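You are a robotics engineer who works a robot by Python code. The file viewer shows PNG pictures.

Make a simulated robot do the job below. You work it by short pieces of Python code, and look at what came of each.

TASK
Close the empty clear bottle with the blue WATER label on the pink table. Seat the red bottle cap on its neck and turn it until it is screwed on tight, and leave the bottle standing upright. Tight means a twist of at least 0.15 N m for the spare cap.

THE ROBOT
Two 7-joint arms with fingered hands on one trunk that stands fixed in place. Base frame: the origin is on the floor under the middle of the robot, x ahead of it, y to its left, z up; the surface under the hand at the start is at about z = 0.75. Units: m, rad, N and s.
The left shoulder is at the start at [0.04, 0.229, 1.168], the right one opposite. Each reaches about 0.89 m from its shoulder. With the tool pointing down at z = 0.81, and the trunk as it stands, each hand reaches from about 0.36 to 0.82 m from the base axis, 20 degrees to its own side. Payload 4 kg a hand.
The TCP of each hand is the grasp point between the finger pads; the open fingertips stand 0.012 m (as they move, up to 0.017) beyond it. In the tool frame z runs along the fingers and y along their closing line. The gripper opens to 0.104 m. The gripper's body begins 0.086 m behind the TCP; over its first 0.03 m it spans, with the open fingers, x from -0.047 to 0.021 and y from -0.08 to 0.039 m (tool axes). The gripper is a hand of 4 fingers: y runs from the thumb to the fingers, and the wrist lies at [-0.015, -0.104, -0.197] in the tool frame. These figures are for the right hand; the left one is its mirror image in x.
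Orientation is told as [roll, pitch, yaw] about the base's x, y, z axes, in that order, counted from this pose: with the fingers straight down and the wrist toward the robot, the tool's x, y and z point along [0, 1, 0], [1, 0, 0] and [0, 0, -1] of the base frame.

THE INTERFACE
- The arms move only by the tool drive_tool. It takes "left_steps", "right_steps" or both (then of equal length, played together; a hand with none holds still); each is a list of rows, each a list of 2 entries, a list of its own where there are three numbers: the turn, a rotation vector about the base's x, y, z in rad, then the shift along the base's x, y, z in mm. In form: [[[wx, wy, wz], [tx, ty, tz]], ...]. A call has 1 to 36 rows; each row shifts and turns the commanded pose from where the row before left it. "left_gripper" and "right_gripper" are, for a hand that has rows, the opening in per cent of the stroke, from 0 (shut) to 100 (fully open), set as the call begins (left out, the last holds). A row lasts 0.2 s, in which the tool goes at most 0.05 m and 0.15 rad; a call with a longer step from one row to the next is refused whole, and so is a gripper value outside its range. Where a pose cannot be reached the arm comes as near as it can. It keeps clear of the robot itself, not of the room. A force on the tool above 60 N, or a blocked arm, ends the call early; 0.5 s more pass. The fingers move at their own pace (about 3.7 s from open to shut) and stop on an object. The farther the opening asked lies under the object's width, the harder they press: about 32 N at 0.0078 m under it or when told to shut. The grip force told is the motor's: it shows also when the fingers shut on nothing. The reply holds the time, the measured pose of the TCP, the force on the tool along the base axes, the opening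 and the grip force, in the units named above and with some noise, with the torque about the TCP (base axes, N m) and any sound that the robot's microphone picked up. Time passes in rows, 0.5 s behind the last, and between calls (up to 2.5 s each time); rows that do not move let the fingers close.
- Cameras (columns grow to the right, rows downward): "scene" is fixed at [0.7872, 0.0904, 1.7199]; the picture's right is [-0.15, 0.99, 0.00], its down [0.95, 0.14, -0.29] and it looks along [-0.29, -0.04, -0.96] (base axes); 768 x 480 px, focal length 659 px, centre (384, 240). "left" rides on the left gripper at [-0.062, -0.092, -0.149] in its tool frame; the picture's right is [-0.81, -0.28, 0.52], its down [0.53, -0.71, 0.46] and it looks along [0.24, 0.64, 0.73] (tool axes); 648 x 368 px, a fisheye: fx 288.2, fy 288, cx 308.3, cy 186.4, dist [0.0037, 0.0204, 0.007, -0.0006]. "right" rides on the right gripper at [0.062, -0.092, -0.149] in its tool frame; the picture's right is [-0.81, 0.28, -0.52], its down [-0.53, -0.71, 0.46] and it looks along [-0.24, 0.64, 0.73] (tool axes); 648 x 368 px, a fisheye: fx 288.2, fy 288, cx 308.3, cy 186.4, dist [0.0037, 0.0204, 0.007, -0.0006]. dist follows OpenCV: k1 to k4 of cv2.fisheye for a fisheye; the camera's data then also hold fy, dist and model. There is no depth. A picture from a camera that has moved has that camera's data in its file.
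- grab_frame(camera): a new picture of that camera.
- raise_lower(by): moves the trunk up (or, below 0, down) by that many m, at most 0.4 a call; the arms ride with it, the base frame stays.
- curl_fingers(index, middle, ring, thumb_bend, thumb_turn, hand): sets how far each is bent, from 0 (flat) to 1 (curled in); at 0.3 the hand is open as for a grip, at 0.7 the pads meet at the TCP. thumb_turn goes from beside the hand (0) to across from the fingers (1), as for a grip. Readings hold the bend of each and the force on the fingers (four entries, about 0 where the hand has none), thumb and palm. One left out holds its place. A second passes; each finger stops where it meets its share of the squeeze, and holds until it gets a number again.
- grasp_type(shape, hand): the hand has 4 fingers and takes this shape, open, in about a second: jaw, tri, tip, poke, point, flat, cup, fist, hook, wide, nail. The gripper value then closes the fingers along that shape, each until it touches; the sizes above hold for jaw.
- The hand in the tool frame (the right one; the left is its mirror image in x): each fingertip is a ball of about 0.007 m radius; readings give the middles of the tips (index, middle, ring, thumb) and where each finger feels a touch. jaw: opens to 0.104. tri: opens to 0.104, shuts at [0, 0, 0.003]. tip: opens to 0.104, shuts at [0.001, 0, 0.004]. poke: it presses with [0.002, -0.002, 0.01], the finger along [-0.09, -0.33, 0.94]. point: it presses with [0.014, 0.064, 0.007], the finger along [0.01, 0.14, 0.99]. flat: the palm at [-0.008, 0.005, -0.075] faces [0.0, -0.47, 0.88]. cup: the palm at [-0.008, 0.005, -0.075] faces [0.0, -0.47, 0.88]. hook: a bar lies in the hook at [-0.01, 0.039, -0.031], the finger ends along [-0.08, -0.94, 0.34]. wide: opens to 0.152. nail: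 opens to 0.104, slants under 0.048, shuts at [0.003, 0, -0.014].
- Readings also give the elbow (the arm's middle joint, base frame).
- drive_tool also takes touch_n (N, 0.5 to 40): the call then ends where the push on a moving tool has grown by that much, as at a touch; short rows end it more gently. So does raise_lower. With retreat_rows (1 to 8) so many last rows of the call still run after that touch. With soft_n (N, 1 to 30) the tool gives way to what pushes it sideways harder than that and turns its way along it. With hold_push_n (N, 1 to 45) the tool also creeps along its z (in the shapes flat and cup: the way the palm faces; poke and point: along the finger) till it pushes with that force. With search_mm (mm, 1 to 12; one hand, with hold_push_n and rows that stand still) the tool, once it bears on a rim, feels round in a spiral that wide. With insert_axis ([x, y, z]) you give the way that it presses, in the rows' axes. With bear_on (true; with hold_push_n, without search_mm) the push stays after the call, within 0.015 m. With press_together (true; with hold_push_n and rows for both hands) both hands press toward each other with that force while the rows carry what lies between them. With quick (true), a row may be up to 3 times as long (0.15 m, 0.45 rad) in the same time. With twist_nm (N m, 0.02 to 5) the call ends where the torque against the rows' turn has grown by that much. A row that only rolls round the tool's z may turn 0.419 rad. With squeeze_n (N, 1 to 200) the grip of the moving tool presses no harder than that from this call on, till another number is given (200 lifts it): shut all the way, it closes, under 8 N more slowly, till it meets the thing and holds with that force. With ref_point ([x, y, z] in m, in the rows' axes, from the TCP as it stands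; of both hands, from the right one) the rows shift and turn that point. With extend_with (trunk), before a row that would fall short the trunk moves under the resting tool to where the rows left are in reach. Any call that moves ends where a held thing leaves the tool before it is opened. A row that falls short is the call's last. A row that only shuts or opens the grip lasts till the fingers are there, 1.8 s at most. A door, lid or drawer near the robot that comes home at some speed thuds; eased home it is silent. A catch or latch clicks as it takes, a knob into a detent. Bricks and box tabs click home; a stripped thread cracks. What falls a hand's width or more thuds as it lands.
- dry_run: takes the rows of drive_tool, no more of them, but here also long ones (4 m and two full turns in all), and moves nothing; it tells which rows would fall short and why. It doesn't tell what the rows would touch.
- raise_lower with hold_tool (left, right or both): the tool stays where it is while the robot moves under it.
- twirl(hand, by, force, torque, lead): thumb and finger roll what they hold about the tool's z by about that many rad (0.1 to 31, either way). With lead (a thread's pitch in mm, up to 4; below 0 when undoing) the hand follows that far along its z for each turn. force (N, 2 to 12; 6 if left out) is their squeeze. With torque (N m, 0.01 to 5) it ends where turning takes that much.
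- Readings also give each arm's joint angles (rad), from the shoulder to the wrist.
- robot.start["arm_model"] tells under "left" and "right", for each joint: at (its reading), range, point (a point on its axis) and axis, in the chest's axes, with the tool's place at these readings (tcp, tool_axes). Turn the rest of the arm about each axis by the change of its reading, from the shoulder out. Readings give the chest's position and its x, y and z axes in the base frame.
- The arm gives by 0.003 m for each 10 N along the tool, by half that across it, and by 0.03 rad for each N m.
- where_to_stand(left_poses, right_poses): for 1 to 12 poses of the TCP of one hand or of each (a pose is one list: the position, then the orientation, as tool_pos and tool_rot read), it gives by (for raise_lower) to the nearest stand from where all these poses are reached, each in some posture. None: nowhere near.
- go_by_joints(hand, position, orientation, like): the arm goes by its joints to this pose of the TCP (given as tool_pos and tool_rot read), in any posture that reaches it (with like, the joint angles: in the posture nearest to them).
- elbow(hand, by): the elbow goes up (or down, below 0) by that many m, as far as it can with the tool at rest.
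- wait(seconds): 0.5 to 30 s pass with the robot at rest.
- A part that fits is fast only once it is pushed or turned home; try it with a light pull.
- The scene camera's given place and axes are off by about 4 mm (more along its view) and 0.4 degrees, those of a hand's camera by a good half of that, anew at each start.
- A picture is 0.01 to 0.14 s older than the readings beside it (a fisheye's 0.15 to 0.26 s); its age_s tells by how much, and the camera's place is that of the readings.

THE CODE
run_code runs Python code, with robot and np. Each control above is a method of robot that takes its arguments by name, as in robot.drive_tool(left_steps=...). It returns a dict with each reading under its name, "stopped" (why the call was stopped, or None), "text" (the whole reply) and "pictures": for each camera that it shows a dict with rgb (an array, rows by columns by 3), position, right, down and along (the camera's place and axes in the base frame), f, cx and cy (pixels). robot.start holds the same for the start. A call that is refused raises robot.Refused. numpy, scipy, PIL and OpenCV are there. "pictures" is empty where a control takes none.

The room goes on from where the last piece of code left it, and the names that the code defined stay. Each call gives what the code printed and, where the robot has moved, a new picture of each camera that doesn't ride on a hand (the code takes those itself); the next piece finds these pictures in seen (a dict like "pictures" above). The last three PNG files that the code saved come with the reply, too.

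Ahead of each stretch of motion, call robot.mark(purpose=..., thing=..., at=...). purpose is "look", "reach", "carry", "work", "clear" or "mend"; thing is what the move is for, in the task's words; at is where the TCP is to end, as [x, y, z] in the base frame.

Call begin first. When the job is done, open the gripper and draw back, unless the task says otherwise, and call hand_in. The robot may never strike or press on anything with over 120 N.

Request:
begin()

```text
The code runs in /workdir/runs/start0.
time_s: 0.0
left_tool_pos: [0.5329, 0.287, 1.1665]
left_tool_rot: [0.001, 0.0, 0.001]
left_wrist_force: [0.1, -0.3, 0.7]
left_ft_torque: [0.02, -0.03, 0.02]
left_width: 0.1036
left_grasp_force: 0.0
left_shape: jaw
left_bend: [0.3, 0.3, 0.3, 0.3, 0.97]
left_finger forces: [0.1, 0.0, 0.0, 0.1, 0.1, 0.1]
left_fingertips: [[-0.0065, 0.0578, 0.0032], [0.0115, 0.0596, 0.0038], [0.0275, 0.0597, -0.0004], [0.0004, -0.0593, 0.0024]]
left_joint angles: [1.492, 0.953, -0.815, 1.925, 1.225, -1.812, 0.771]
left_elbow: [0.2561, 0.4959, 1.1689]
right_tool_pos: [0.5571, -0.1949, 1.1561]
right_tool_rot: [-0.004, 0.0, -0.003]
right_wrist_force: [-0.5, -0.6, 0.4]
right_ft_torque: [-0.02, 0.02, 0.0]
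right_width: 0.1037
right_grasp_force: 0.1
right_shape: jaw
right_bend: [0.3, 0.3, 0.3, 0.3, 0.97]
right_finger forces: [0.0, 0.0, 0.0, 0.1, 0.0, 0.1]
right_fingertips: [[0.0059, 0.058, 0.0017], [-0.011, 0.059, 0.0039], [-0.0279, 0.0593, 0.0001], [0.0003, -0.0588, 0.0015]]
right_joint angles: [1.824, 0.824, -1.311, 1.883, -1.845, 1.613, -2.122]
right_elbow: [0.2877, -0.4626, 1.2413]
trunk travel left (down, up): [-0.374, 0.133]
chest position: [0.0166, -0.0003, 1.1692]
chest axes: [[0.9999, -0.0003, -0.0136], [0.0003, 1.0, 0.0], [0.0136, 0.0, 0.9999]]
at 0 s; pictures: scene
```

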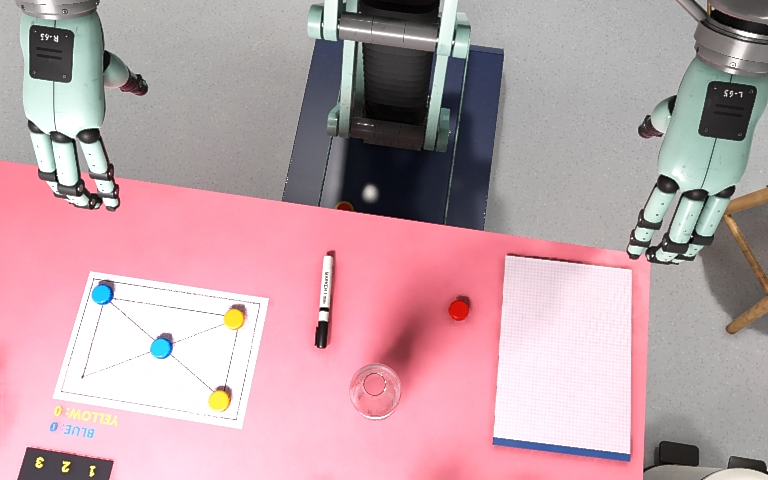

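```python
import cv2, json
from PIL import Image
print({k:(v if k not in('pictures','text') else None) for k,v in robot.start.items()})
P={}
for c in ['scene','left','right']:
    r=robot.grab_frame(camera=c)
    P[c]=r['pictures'][c]
    print(c,{k:v for k,v in P[c].items() if k!='rgb'})
def save(a,name,s=1,box=None):
    im=Image.fromarray(np.asarray(a).astype(np.uint8))
    if box: im=im.crop(box)
    im=im.resize((int(im.width*s),int(im.height*s)),Image.LANCZOS); im.save(name)
save(P['scene']['rgb'],'s.png',5,(310,270,510,440))
save(P['left']['rgb'],'l.png',2)
save(P['right']['rgb'],'r.png',2)
```

```text
{'stopped': None, 'text': None, 'time_s': 0.0, 'left_tool_pos': [0.5329, 0.287, 1.1665], 'left_tool_rot': [0.001, 0.0, 0.001], 'left_wrist_force': [0.1, -0.3, 0.7], 'left_ft_torque': [0.02, -0.03, 0.02], 'left_width': 0.1036, 'left_grasp_force': 0.0, 'left_shape': 'jaw', 'left_bend': [0.3, 0.3, 0.3, 0.3, 0.97], 'left_finger forces': [0.1, 0.0, 0.0, 0.1, 0.1, 0.1], 'left_fingertips': [[-0.0065, 0.0578, 0.0032], [0.0115, 0.0596, 0.0038], [0.0275, 0.0597, -0.0004], [0.0004, -0.0593, 0.0024]], 'left_joint angles': [1.492, 0.953, -0.815, 1.925, 1.225, -1.812, 0.771], 'left_elbow': [0.2561, 0.4959, 1.1689], 'right_tool_pos': [0.5571, -0.1949, 1.1561], 'right_tool_rot': [-0.004, 0.0, -0.003], 'right_wrist_force': [-0.5, -0.6, 0.4], 'right_ft_torque': [-0.02, 0.02, 0.0], 'right_width': 0.1037, 'right_grasp_force': 0.1, 'right_shape': 'jaw', 'right_bend': [0.3, 0.3, 0.3, 0.3, 0.97], 'right_finger forces': [0.0, 0.0, 0.0, 0.1, 0.0, 0.1], 'right_fingertips': [[0.0059, 0.058, 0.0017], [-0.011, 0.059, 0.0039], [-0.0279, 0.0593, 0.0001], [0.0003, -0.0588, 0.0015]], 'right_joint angles': [1.824, 0.824, -1.311, 1.883, -1.845, 1.613, -2.122], 'right_elbow': [0.2877, -0.4626, 1.2413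], 'trunk travel left (down, up)': [-0.374, 0.133], 'chest position': [0.0166, -0.0003, 1.1692], 'chest axes': [[0.9999, -0.0003, -0.0136], [0.0003, 1.0, 0.0], [0.0136, 0.0, 0.9999]], 'pictures': None, 'arm_model': {'left': {'at': [1.49173, 0.95278, -0.81489, 1.92475, 1.22557, -1.81095, 0.77126], 'range': [[-1.15192, 2.96706], [-0.40143, 2.56563], [-2.56563, 2.56563], [0.03491, 2.51327], [-2.86234, 2.86234], [-2.00713, 2.00713], [-3.00197, 3.00197]], 'point': [[0.0241, 0.1579, 0.0007], [0.0241, 0.2289, 0.0007], [0.0839, 0.3131, -0.0032], [0.2427, 0.4969, 0.0073], [0.3059, 0.4472, 0.0755], [0.3911, 0.3018, 0.2082], [0.4253, 0.3019, 0.1652]], 'axis': [[0.0, -1.0, 0.0], [0.0654, 0.0, 0.9979], [-0.5782, -0.815, 0.0379], [0.5103, -0.3975, -0.7627], [-0.3968, 0.6779, -0.6188], [-0.5452, -0.7165, -0.4352], [-0.6228, -0.0013, 0.7824]], 'slides': [False, False, False, False, False, False, False], 'tcp': [0.5007, 0.2871, 0.0138], 'tool_axes': [[-0.0001, 1.0, 0.0015], [0.9996, 0.0001, 0.0266], [0.0266, 0.0015, -0.9996]]}, 'right': {'at': [1.82317, 0.82362, -1.31057, 1.88321, -1.84481, 1.61338, -2.12284], 'range': [[-1.15192, 2.96706], [-0.40143, 2.56563], [-2.56563, 2.56563], [0.03491, 2.51327], [-2.86234, 2.86234], [-2.00713, 2.00713], [-3.00197, 3.00197]], 'point': [[0.0241, -0.1579, 0.0007], [0.0241, -0.2289, 0.0007], [0.0919, -0.3047, 0.0191], [0.2687, -0.4617, 0.0754], [0.3324, -0.3909, 0.1209], [0.415, -0.2085, 0.1978], [0.4492, -0.2086, 0.1548]], 'axis': [[0.0, -1.0, 0.0], [0.2628, 0.0, -0.9649], [0.6557, -0.7336, 0.1786], [-0.436, -0.1748, 0.8828], [0.3851, 0.8504, 0.3586], [-0.6651, 0.5251, -0.531], [0.6229, -0.0021, -0.7823]], 'slides': [False, False, False, False, False, False, False], 'tcp': [0.5247, -0.1939, 0.0034], 'tool_axes': [[0.002, 1.0, -0.0012], [0.9996, -0.0019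, 0.0267], [0.0266, -0.0012, -0.9996]]}}}
scene {'position': array([0.7872, 0.0904, 1.7199]), 'right': array([-0.1506,  0.9886,  0.    ]), 'down': array([ 0.9452,  0.144 , -0.2929]), 'along': array([-0.2896, -0.0441, -0.9561]), 'f': 659.4, 'cx': 384.0, 'cy': 240.0, 'age_s': 0.125}
left {'position': array([0.4393, 0.2254, 1.3156]), 'right': array([-0.2771, -0.8095, -0.5175]), 'down': array([-0.7139,  0.5339, -0.4531]), 'along': array([ 0.6431,  0.2438, -0.7259]), 'f': 288.2, 'cx': 308.3, 'cy': 186.4, 'fy': 288.0, 'dist': array([ 0.0037,  0.0204,  0.007 , -0.0006]), 'model': 'fisheye', 'age_s': 0.167}
right {'position': array([ 0.4635, -0.1328,  1.3036]), 'right': array([ 0.2754, -0.8091,  0.519 ]), 'down': array([-0.7145, -0.5335, -0.4526]), 'along': array([ 0.6431, -0.2462, -0.7251]), 'f': 288.2, 'cx': 308.3, 'cy': 186.4, 'fy': 288.0, 'dist': array([ 0.0037,  0.0204,  0.007 , -0.0006]), 'model': 'fisheye', 'age_s': 0.247}
at 0 s; pictures: s.png, l.png, r.png
```

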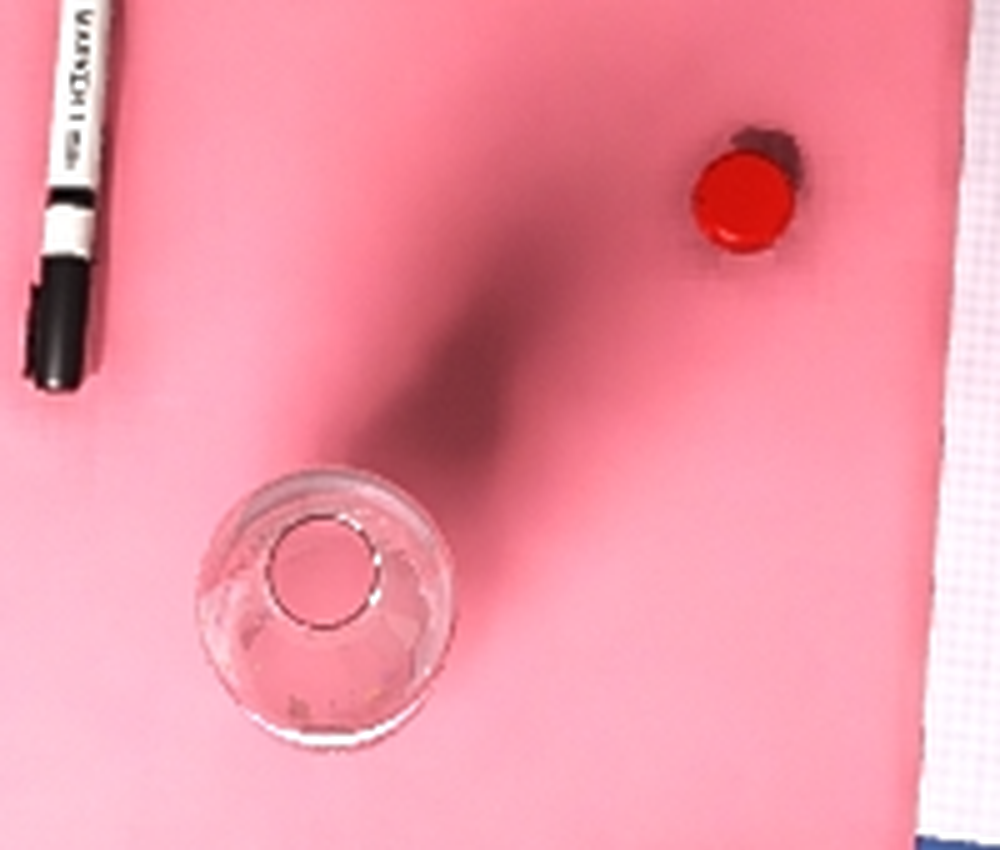

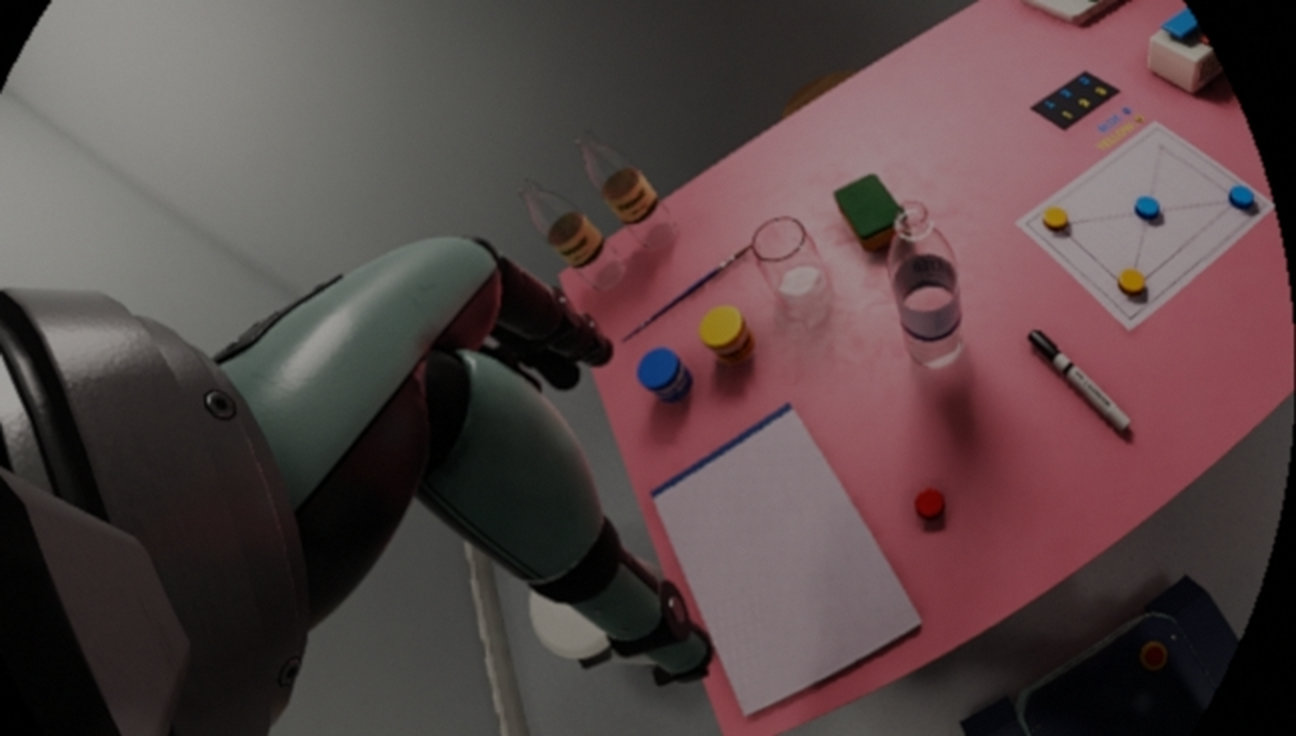

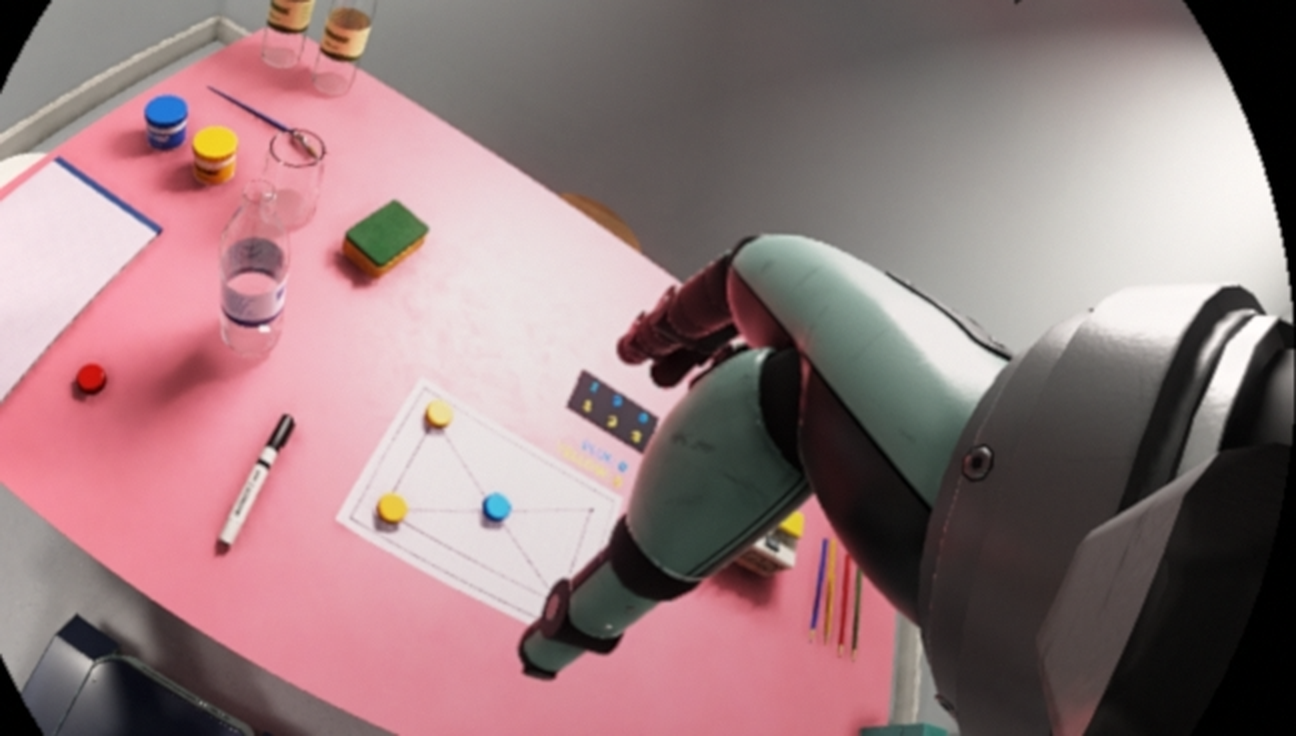

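```python
def avg(c,n=6):
    fs=[robot.grab_frame(camera=c)['pictures'][c] for _ in range(n)]
    p=dict(fs[-1]); p['rgb']=np.mean([f['rgb'].astype(float) for f in fs],0)
    for k in ['position','right','down','along']: p[k]=np.mean([f[k] for f in fs],0)
    return p
P0={c:avg(c) for c in ['scene','left','right']}
def crop(p,name,box,s,gain=1,grid=10,pts=None):
    a=np.clip(np.asarray(p['rgb'],float)*gain,0,255).astype(np.uint8)
    im=Image.fromarray(a).crop(box); im=im.resize((im.width*s,im.height*s),Image.BICUBIC)
    a=np.array(im)
    if grid:
        for x in range((box[0]//grid+1)*grid,box[2],grid):
            X=int((x-box[0]+.5)*s); cv2.line(a,(X,0),(X,8),(0,255,0),1); cv2.putText(a,str(x),(X-12,20),0,.4,(0,255,0),1)
        for y in range((box[1]//grid+1)*grid,box[3],grid):
            Y=int((y-box[1]+.5)*s); cv2.line(a,(0,Y),(8,Y),(0,255,0),1); cv2.putText(a,str(y),(10,Y+4),0,.4,(0,255,0),1)
    if pts is not None:
        for q in pts:
            cv2.circle(a,(int(round((q[0]-box[0]+.5)*s)),int(round((q[1]-box[1]+.5)*s))),1,(0,255,255),-1)
    Image.fromarray(a).save(name)
crop(P0['left'],'l.png',(430,90,500,200),9,1.7)
crop(P0['right'],'r.png',(95,80,165,190),9,1.0)
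crop(P0['scene'],'s.png',(340,355,410,425),12,1.0)
```

```text
at 0 s; pictures: l.png, r.png, s.png
```

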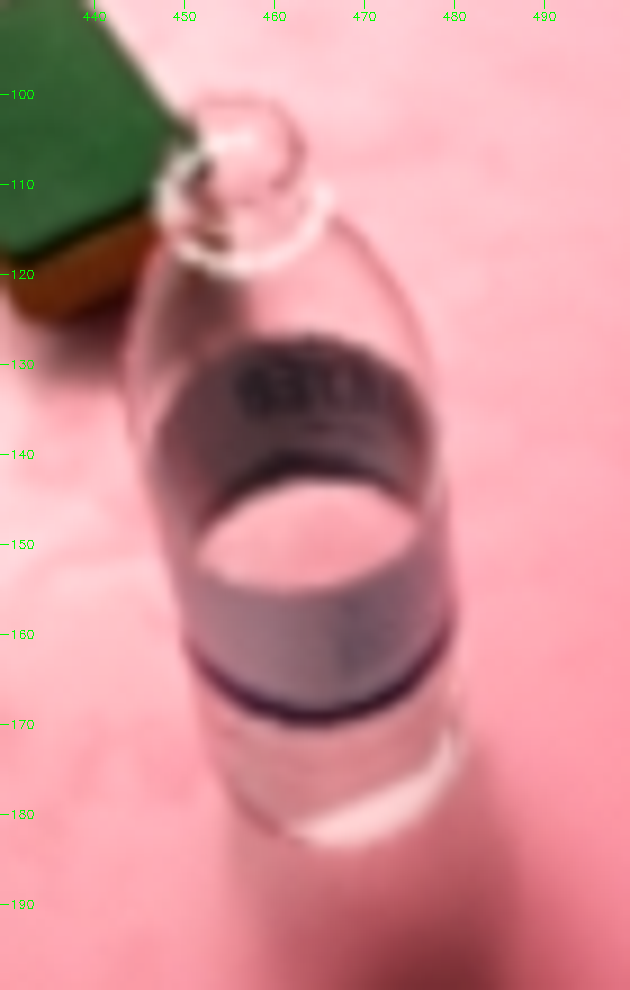

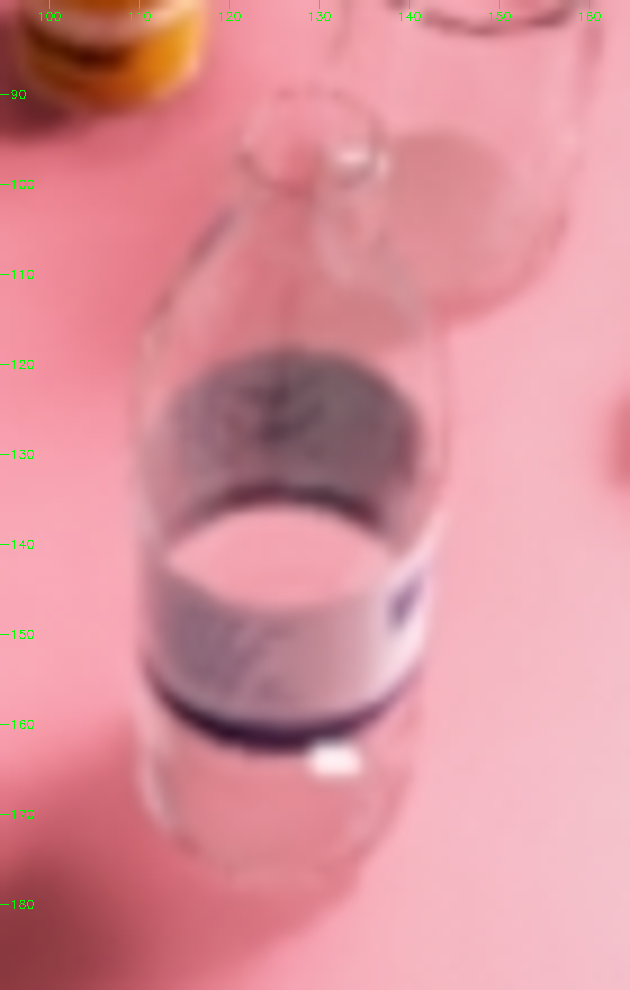

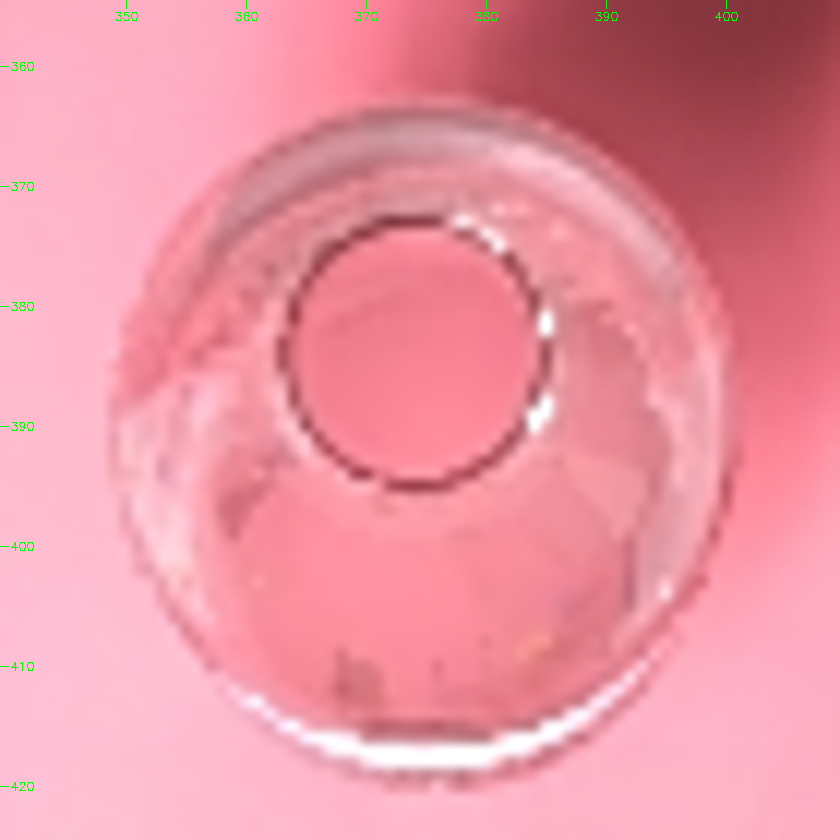

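```python
from scipy.optimize import least_squares
from scipy.spatial.transform import Rotation as Rot
def camR(p):
    M=np.stack([p['right'],p['down'],p['along']],1).astype(float)
    u,s,vt=np.linalg.svd(M); return u@vt
def proj(p,X):
    X=np.atleast_2d(X); c=(X-p['position'])@camR(p)
    if p.get('model')=='fisheye':
        r=np.hypot(c[:,0],c[:,1]); th=np.arctan2(r,c[:,2]); k=p['dist']
        td=th*(1+k[0]*th**2+k[1]*th**4+k[2]*th**6+k[3]*th**8)
        return np.stack([p['cx']+p['f']*td*c[:,0]/r,p['cy']+p['fy']*td*c[:,1]/r],1)
    return np.stack([p['cx']+p['f']*c[:,0]/c[:,2],p['cy']+p['f']*c[:,1]/c[:,2]],1)
def ray(p,uv):
    if p.get('model')=='fisheye':
        x=(uv[0]-p['cx'])/p['f']; y=(uv[1]-p['cy'])/p['fy']; td=np.hypot(x,y); th=td; k=p['dist']
        for _ in range(30): th=td/(1+k[0]*th**2+k[1]*th**4+k[2]*th**6+k[3]*th**8)
        d=np.array([np.sin(th)*x/td,np.sin(th)*y/td,np.cos(th)])
    else:
        d=np.array([(uv[0]-p['cx'])/p['f'],(uv[1]-p['cy'])/p['f'],1]); d/=np.linalg.norm(d)
    return camR(p)@d
def onz(p,uv,z):
    d=ray(p,uv); return p['position']+d*(z-p['position'][2])/d[2]
def tri(obs):
    A=np.zeros((3,3)); b=np.zeros(3)
    for p,uv in obs:
        d=ray(p,uv); M=np.eye(3)-np.outer(d,d); A+=M; b+=M@p['position']
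    X=np.linalg.solve(A,b)
    return X,[np.round(proj(p,X)[0]-uv,1) for p,uv in obs]
np.set_printoptions(precision=4,suppress=True,linewidth=150)
S,L,R_=P0['scene'],P0['left'],P0['right']
print('mouth',tri([(S,(374.1,383.9)),(L,(456,106.3)),(R_,(128.8,95))]))
print('mouth LR',tri([(L,(456,106.3)),(R_,(128.8,95))]))
crop(L,'l.png',(450,238,482,270),24,1.7,5)
crop(R_,'r.png',(30,174,62,206),24,1.0,5)
crop(S,'s.png',(442,292,476,326),24,1.0,5)
```

```text
mouth (array([0.7249, 0.0696, 0.9592]), [array([-0. , -1.7]), array([-1. ,  0.5]), array([ 1.2, -0.1])])
mouth LR (array([0.7217, 0.0692, 0.9623]), [array([0.2, 0.2]), array([ 0.1, -0.2])])
at 0 s; pictures: l.png, r.png, s.png
```

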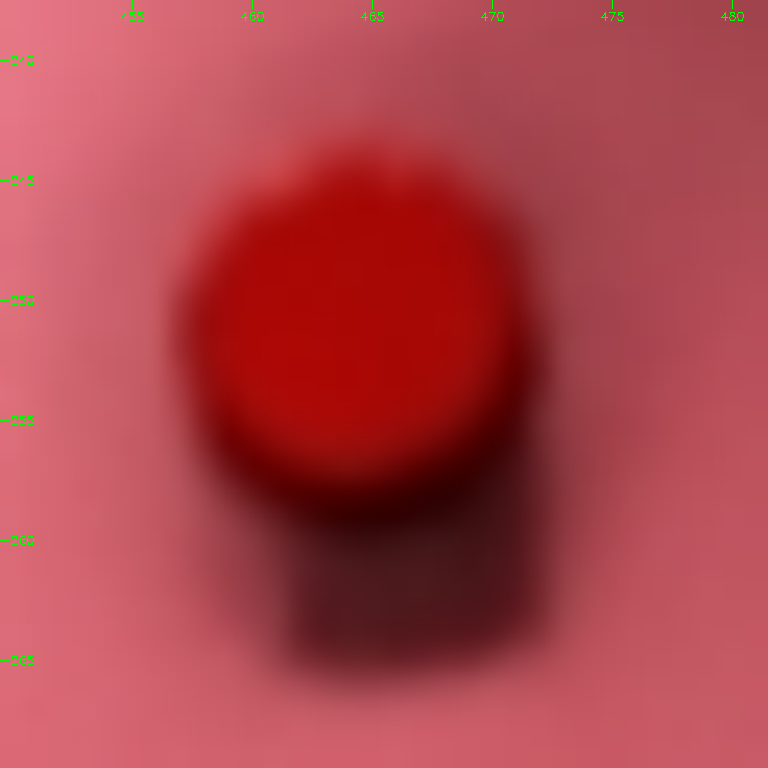

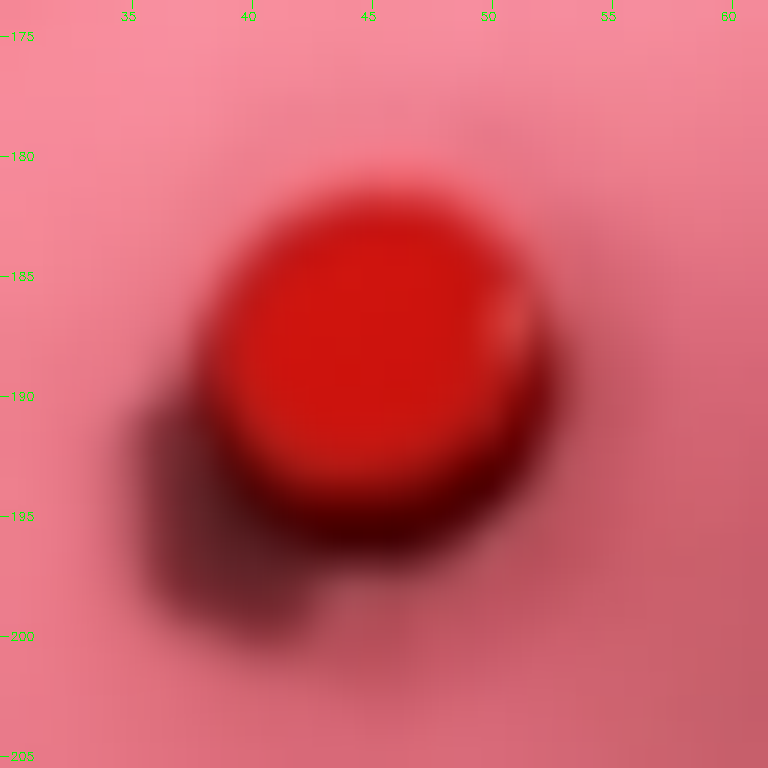

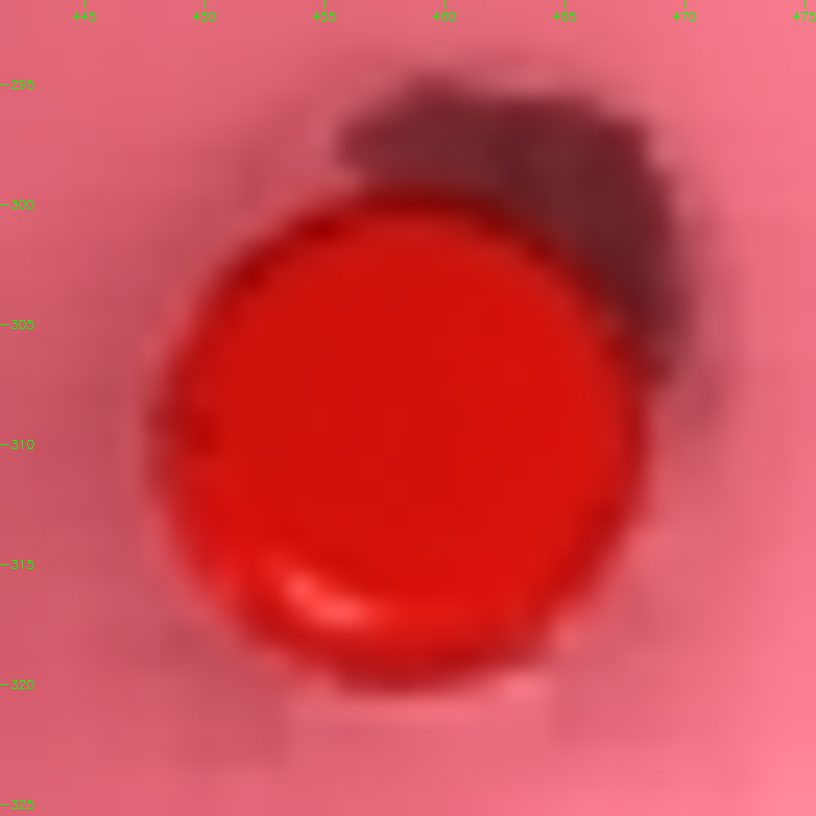

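```python
print('cap',tri([(S,(458.1,309.5)),(L,(464.3,250.8)),(R_,(44.9,187.8))]))
print('capLR',tri([(L,(464.3,250.8)),(R_,(44.9,187.8))]))
for z in (0.76,0.765,0.77): print(onz(S,(458.1,309.5),z), np.linalg.norm(onz(S,(447.8,309.5),z)-onz(S,(468.5,309.5),z)))
print('mouth dia',np.linalg.norm(onz(S,(363,384),.96)-onz(S,(385.2,384),.96)))
print('body dia',np.linalg.norm(onz(S,(348.7,390),.89)-onz(S,(400.7,390),.89)))
crop(S,'s.png',(0,230,768,480),2,1,50)
crop(L,'l.png',(300,40,648,368),4,1.7,20)
crop(R_,'r.png',(0,20,348,348),4,1,20)
```

```text
cap (array([0.5826, 0.1706, 0.7531]), [array([-0. , -1.3]), array([-0.7,  0.3]), array([ 1. , -0.3])])
capLR (array([0.5807, 0.1696, 0.7575]), [array([0.2, 0.3]), array([ 0.2, -0.3])])
[0.586  0.1703 0.76  ] 0.030530041533732014
[0.587  0.1699 0.765 ] 0.030371014335410666
[0.5881 0.1695 0.77  ] 0.03021198713708933
mouth dia 0.025079324796117568
body dia 0.06398854813451275
at 0 s; pictures: s.png, l.png, r.png
```

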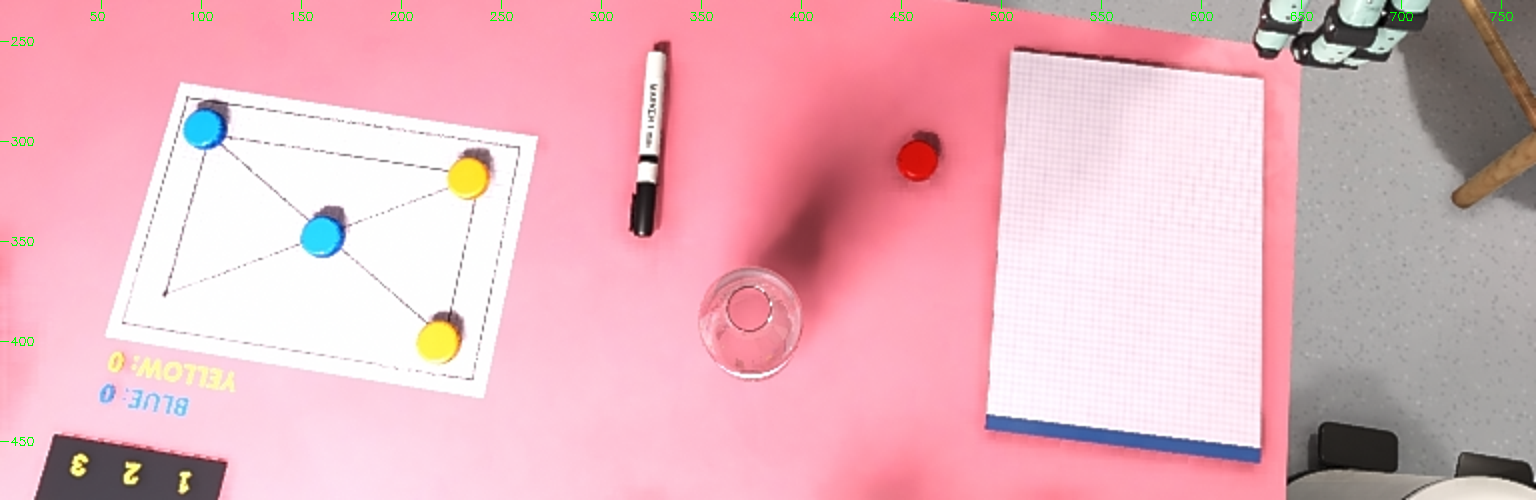

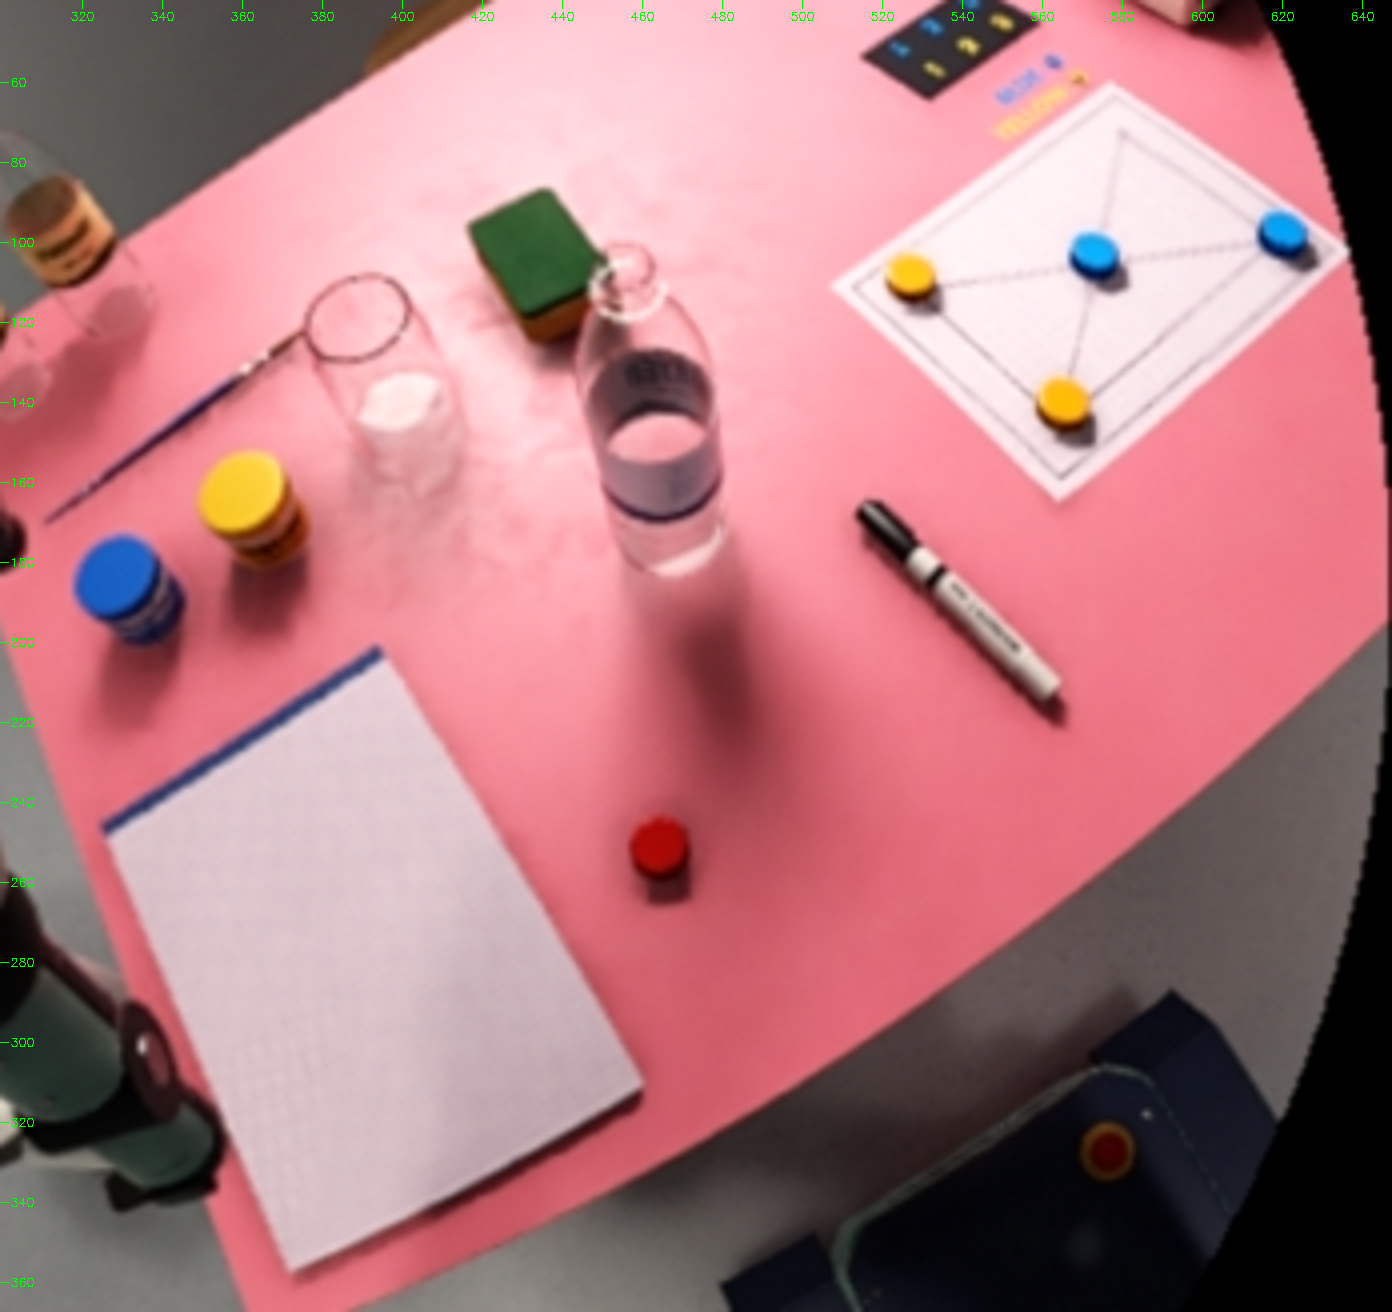

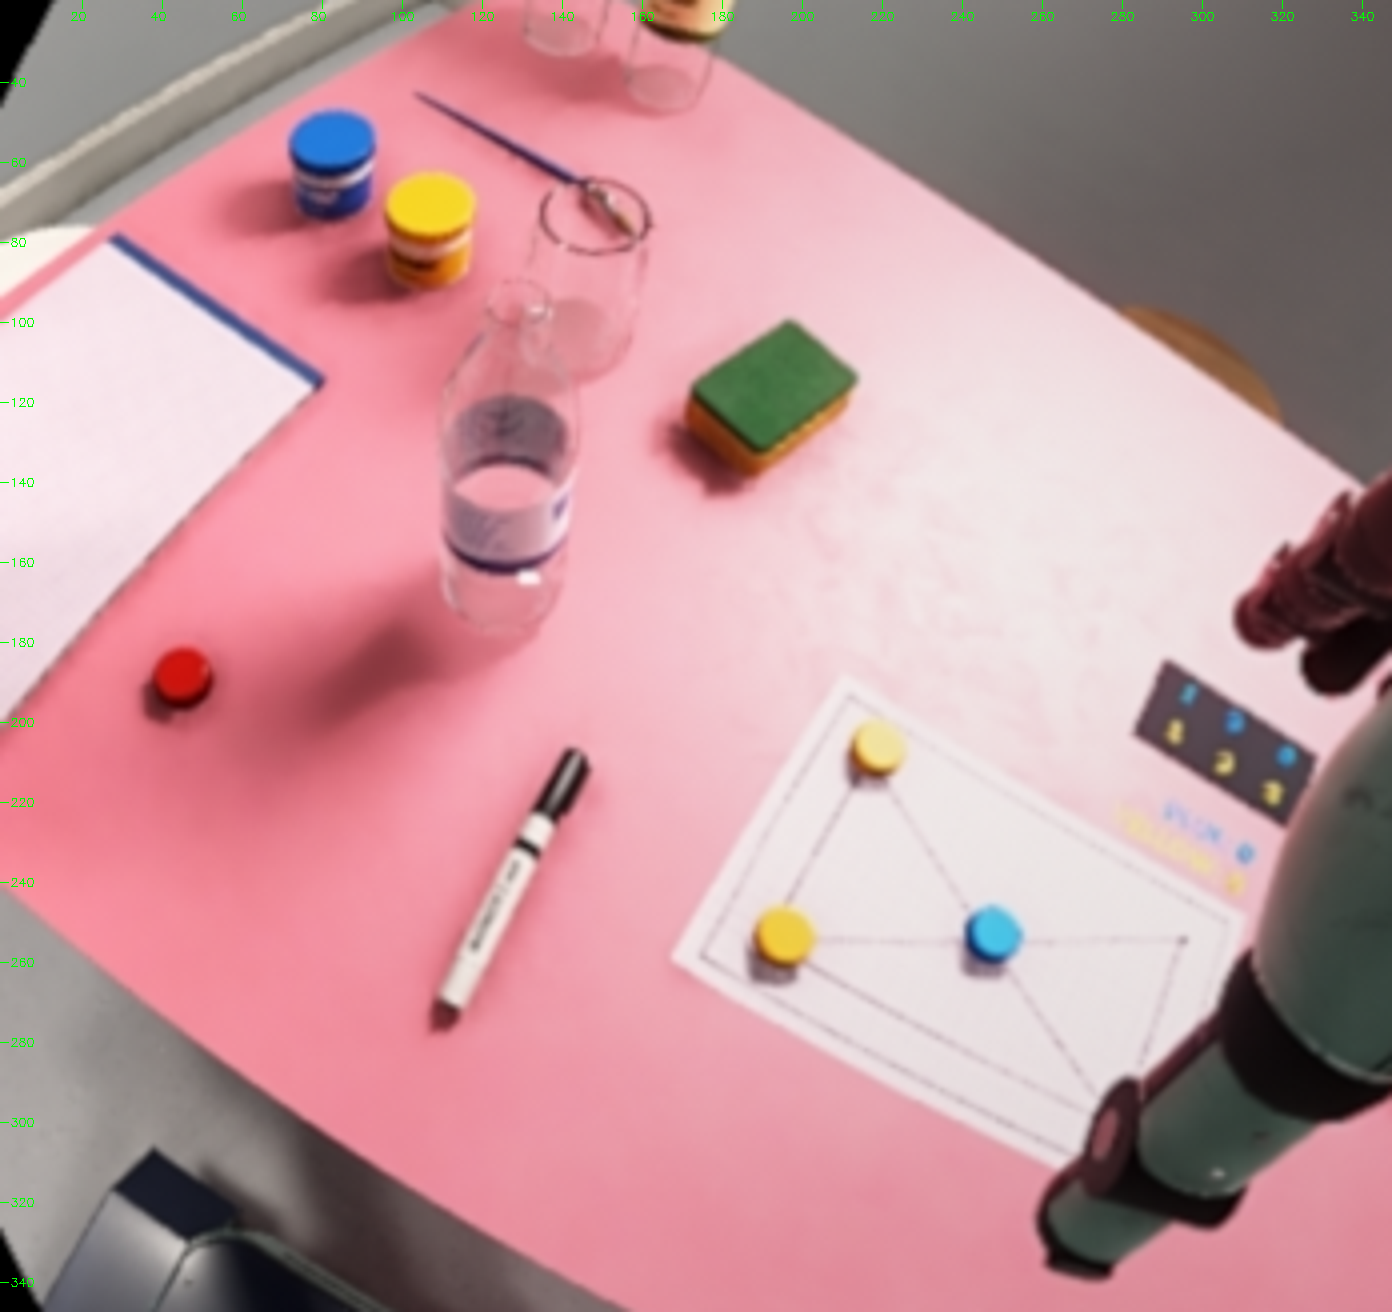

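```python
F={'A':[(269,298),(564,164.75),(167,259)],
'B':[(241.5,428.5),(507,111),(211,188.25)],
'dot':[(82,376.5),(580,72.25),(295.25,254.5)],
'C':[(52,397.5),(577.5,59.75),(311.5,247.5)],
'pad1':[(492.5,444),(394.5,201),(81,114.25)],
'pad2':[(629.5,460.5),(324.75,246),(28.5,77.75)],
'y1':[(233,318.5),(565.25,139.75),(195.5,253)],
'y2':[(218.5,400),(527,107.5),(219.25,205.25)],
'b':[(160,348),(573,102.25),(248,252.25)],
'card':[(113,461),(532,64.5),(282.5,202.75)],
'cap':[(458.1,309.5),(464.3,250.8),(44.9,187.8)],
'mouth':[(374.1,383.9),(456,106.3),(128.8,95)]}
OBS=[]
for k,v in F.items():
    for c,uv in zip(['scene','left','right'],v): OBS.append((k,c,P0[c],np.array(uv,float),0.5))
def corr(p,e):
    q=dict(p); M=camR(p); q['position']=p['position']+M@e[:3]; M2=M@Rot.from_rotvec(e[3:]).as_matrix()
    q['right'],q['down'],q['along']=M2.T; return q
CI={'scene':0,'left':1,'right':2}
def BA(OBS,flat=('A','B','dot','C','card')):
    names=list(dict.fromkeys(o[0] for o in OBS))
    X0=np.array([tri([(o[2],o[3]) for o in OBS if o[0]==n])[0] for n in names])
    sig=np.array([[.003,.003,.005,.005,.005,.005],[.0018]*3+[.003]*3,[.0018]*3+[.003]*3])
    def res(x):
        E=x[:18].reshape(3,6); X=x[18:].reshape(-1,3); r=[(E/sig).ravel()]
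        for n,c,p,uv,s in OBS: r.append((proj(corr(p,E[CI[c]]),X[names.index(n)])[0]-uv)/s)
        z=np.array([X[names.index(n),2] for n in flat]); r.append((z-z.mean())/.0005)
        return np.concatenate(r)
    s=least_squares(res,np.r_[np.zeros(18),X0.ravel()],x_scale=.001)
    C=np.sqrt(np.diag(np.linalg.inv(s.jac.T@s.jac)))[18:].reshape(-1,3)
    X=dict(zip(names,s.x[18:].reshape(-1,3)))
    print('cost',s.cost,len(s.fun)); print(s.x[:18].reshape(3,6))
    for n,c in zip(names,C): print(n,X[n],c)
    return s.x[:18].reshape(3,6),X
E,X=BA(OBS)
def circ(c,r,n=48):
    a=np.linspace(0,2*np.pi,n,endpoint=False); return np.array(c)+np.stack([r*np.cos(a),r*np.sin(a),0*a],1)
m=X['mouth']; zt=X['A'][2]
pts=np.vstack([circ(m,.0125,24)]+[circ([m[0],m[1],z],.032) for z in (zt,zt+.055,zt+.11)])
crop(L,'l.png',(430,90,500,200),9,1.7,pts=proj(corr(L,E[1]),pts))
crop(R_,'r.png',(95,80,165,190),9,1.0,pts=proj(corr(R_,E[2]),pts))
print('glass top',tri([(corr(L,E[1]),(389,119)),(corr(R_,E[2]),(148.3,73.3))]))
print('sponge',tri([(corr(L,E[1]),(433,102)),(corr(R_,E[2]),(193,115))]))
```

```text
cost 9.483097839080736 95
[[-0.0008 -0.0004  0.0034  0.0007  0.001  -0.0036]
 [-0.0005  0.0005  0.0008 -0.0016 -0.0018  0.0002]
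 [ 0.0009 -0.0001 -0.0005 -0.0004  0.0021  0.0014]]
A [ 0.6079 -0.1113  0.7465] [0.002  0.0021 0.0049]
B [ 0.7975 -0.1115  0.7461] [0.003  0.0022 0.0049]
dot [ 0.7625 -0.3542  0.7463] [0.0029 0.0036 0.0049]
C [ 0.7981 -0.3881  0.7465] [0.0031 0.0038 0.0049]
pad1 [0.7642 0.242  0.7473] [0.0028 0.0023 0.005 ]
pad2 [0.7566 0.4333 0.7486] [0.0029 0.0034 0.0053]
y1 [ 0.6472 -0.1549  0.754 ] [0.0022 0.0023 0.0049]
y2 [ 0.7649 -0.1486  0.7582] [0.0028 0.0023 0.0049]
b [ 0.7059 -0.2499  0.755 ] [0.0025 0.0029 0.0051]
card [ 0.8681 -0.2782  0.7464] [0.0035 0.0031 0.0049]
cap [0.5825 0.1711 0.7528] [0.0019 0.0019 0.0048]
mouth [0.725  0.0701 0.9589] [0.0022 0.0016 0.003 ]
glass top (array([0.893 , 0.1516, 0.843 ]), [array([-0., -0.]), array([-0.,  0.])])
sponge (array([0.9245, 0.0231, 0.7732]), [array([0.2, 0.2]), array([ 0.1, -0.2])])
at 0 s; pictures: l.png, r.png
```

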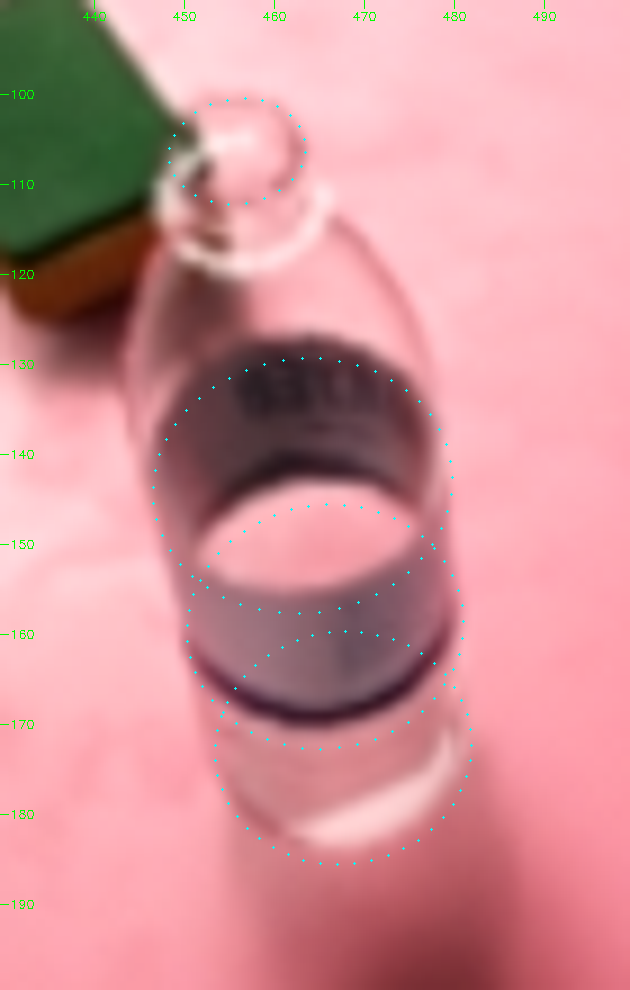

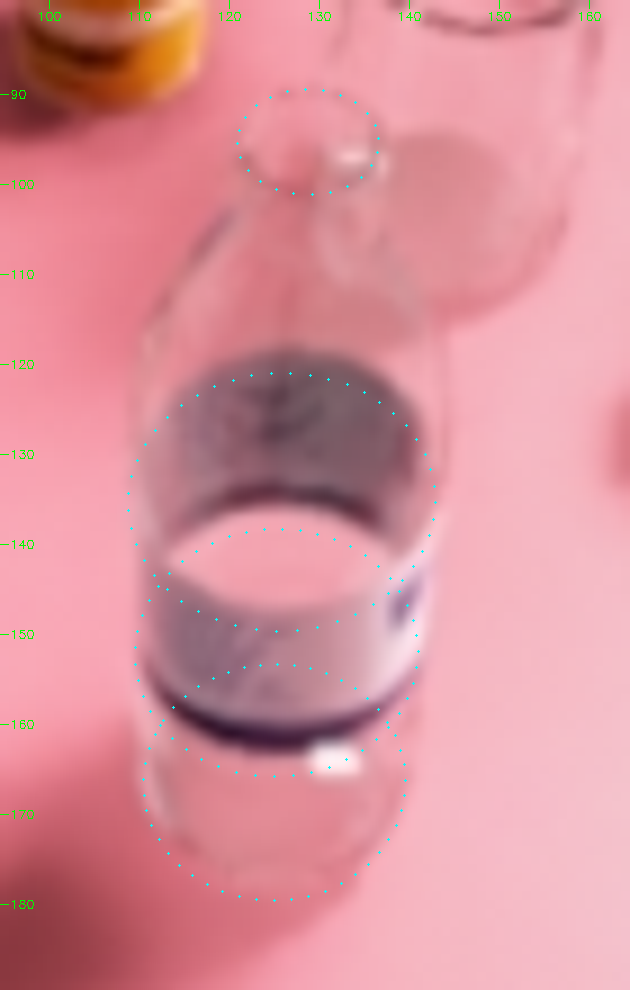

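```python
R0=np.array([[0,1,0],[1,0,0],[0,0,-1.]]).T
def RT(rpy): return Rot.from_euler('xyz',rpy).as_matrix()@R0
st=robot.start
def row(p0,r0,p1,r1):
    w=(Rot.from_euler('xyz',r1)*Rot.from_euler('xyz',r0).inv()).as_rotvec()
    return [w.tolist(),((np.array(p1)-np.array(p0))*1000).tolist()]
def rows(poses): return [row(*poses[i],*poses[i+1]) for i in range(len(poses)-1)]
d=np.radians
l0=(st['left_tool_pos'],st['left_tool_rot']); r0=(st['right_tool_pos'],st['right_tool_rot'])
for y0 in (30,60,90):
    ps=[l0,([.584,.171,.85],[0,0,d(y0)]),([.584,.171,.765],[0,0,d(y0)]),([.62,.15,1.0],[0,0,d(y0)]),([.725,.07,.965],[0,0,d(y0)])]
    ps+=[([.725,.07,.965],[0,0,d(y)]) for y in range(y0-15,-211,-15)]
    r=robot.dry_run(left_steps=rows(ps)); print(y0,r['text'])
for a in (0,-15):
    ps=[r0,([.70,-.05,.87],[d(90),0,d(a)]),([.725,.07,.85],[d(90),0,d(a)])]
    r=robot.dry_run(right_steps=rows(ps)); print(a,r['text'])
print(r.keys())
```

```text
30 left hand would fall short: row 11, 12, 13, 14, 15, 16, 17, 18, 19, 20 (row 11: the arm is stretched; short by 0.002 m and 0.087 rad; no clear posture reaches the last pose from here; with extend_with the robot looks for a place from which the rows are in reach)
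left fingertips at the last pose, as now bent (base frame): [[0.676, 0.104, 0.963], [0.666, 0.09, 0.962], [0.657, 0.076, 0.966], [0.774, 0.041, 0.964]]
60 left hand would fall short: row 4, 13, 14, 15, 16, 17, 18, 19, 20, 21, 22 (row 4: the arm is stretched; short by 0.004 m and 0.0 rad; no clear posture reaches the last pose from here; with extend_with the robot looks for a place from which the rows are in reach)
left fingertips at the last pose, as now bent (base frame): [[0.676, 0.104, 0.963], [0.666, 0.09, 0.962], [0.657, 0.076, 0.966], [0.774, 0.041, 0.964]]
90 left hand would fall short: row 4, 5, 6, 15, 16, 17, 18, 19, 20, 21, 22, 23, 24 (row 4: the arm is stretched; short by 0.06 m and 0.0 rad; no clear posture reaches the last pose from here; with extend_with the robot looks for a place from which the rows are in reach)
left fingertips at the last pose, as now bent (base frame): [[0.676, 0.104, 0.963], [0.666, 0.09, 0.962], [0.657, 0.076, 0.966], [0.774, 0.041, 0.964]]
0 right hand would fall short: row 1, 2 (row 1: joint 7 at its end (1 is at the shoulder); short by 0.031 m and 0.14 rad; the last pose is in reach with the trunk moved by -0.15 m; with extend_with the robot looks for a place from which the rows are in reach)
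right fingertips at the last pose, as now bent (base frame): [[0.78, 0.074, 0.856], [0.781, 0.075, 0.839], [0.781, 0.071, 0.822], [0.663, 0.073, 0.85]]
-15 every row is in reach
right fingertips at the last pose, as now bent (base frame): [[0.779, 0.059, 0.856], [0.78, 0.059, 0.839], [0.779, 0.056, 0.822], [0.666, 0.088, 0.85]]
dict_keys(['stopped', 'text', 'every row is in reach', 'right fingertips at the last pose, as now bent (base frame)', 'pictures'])
at 0 s; pictures: scene
```

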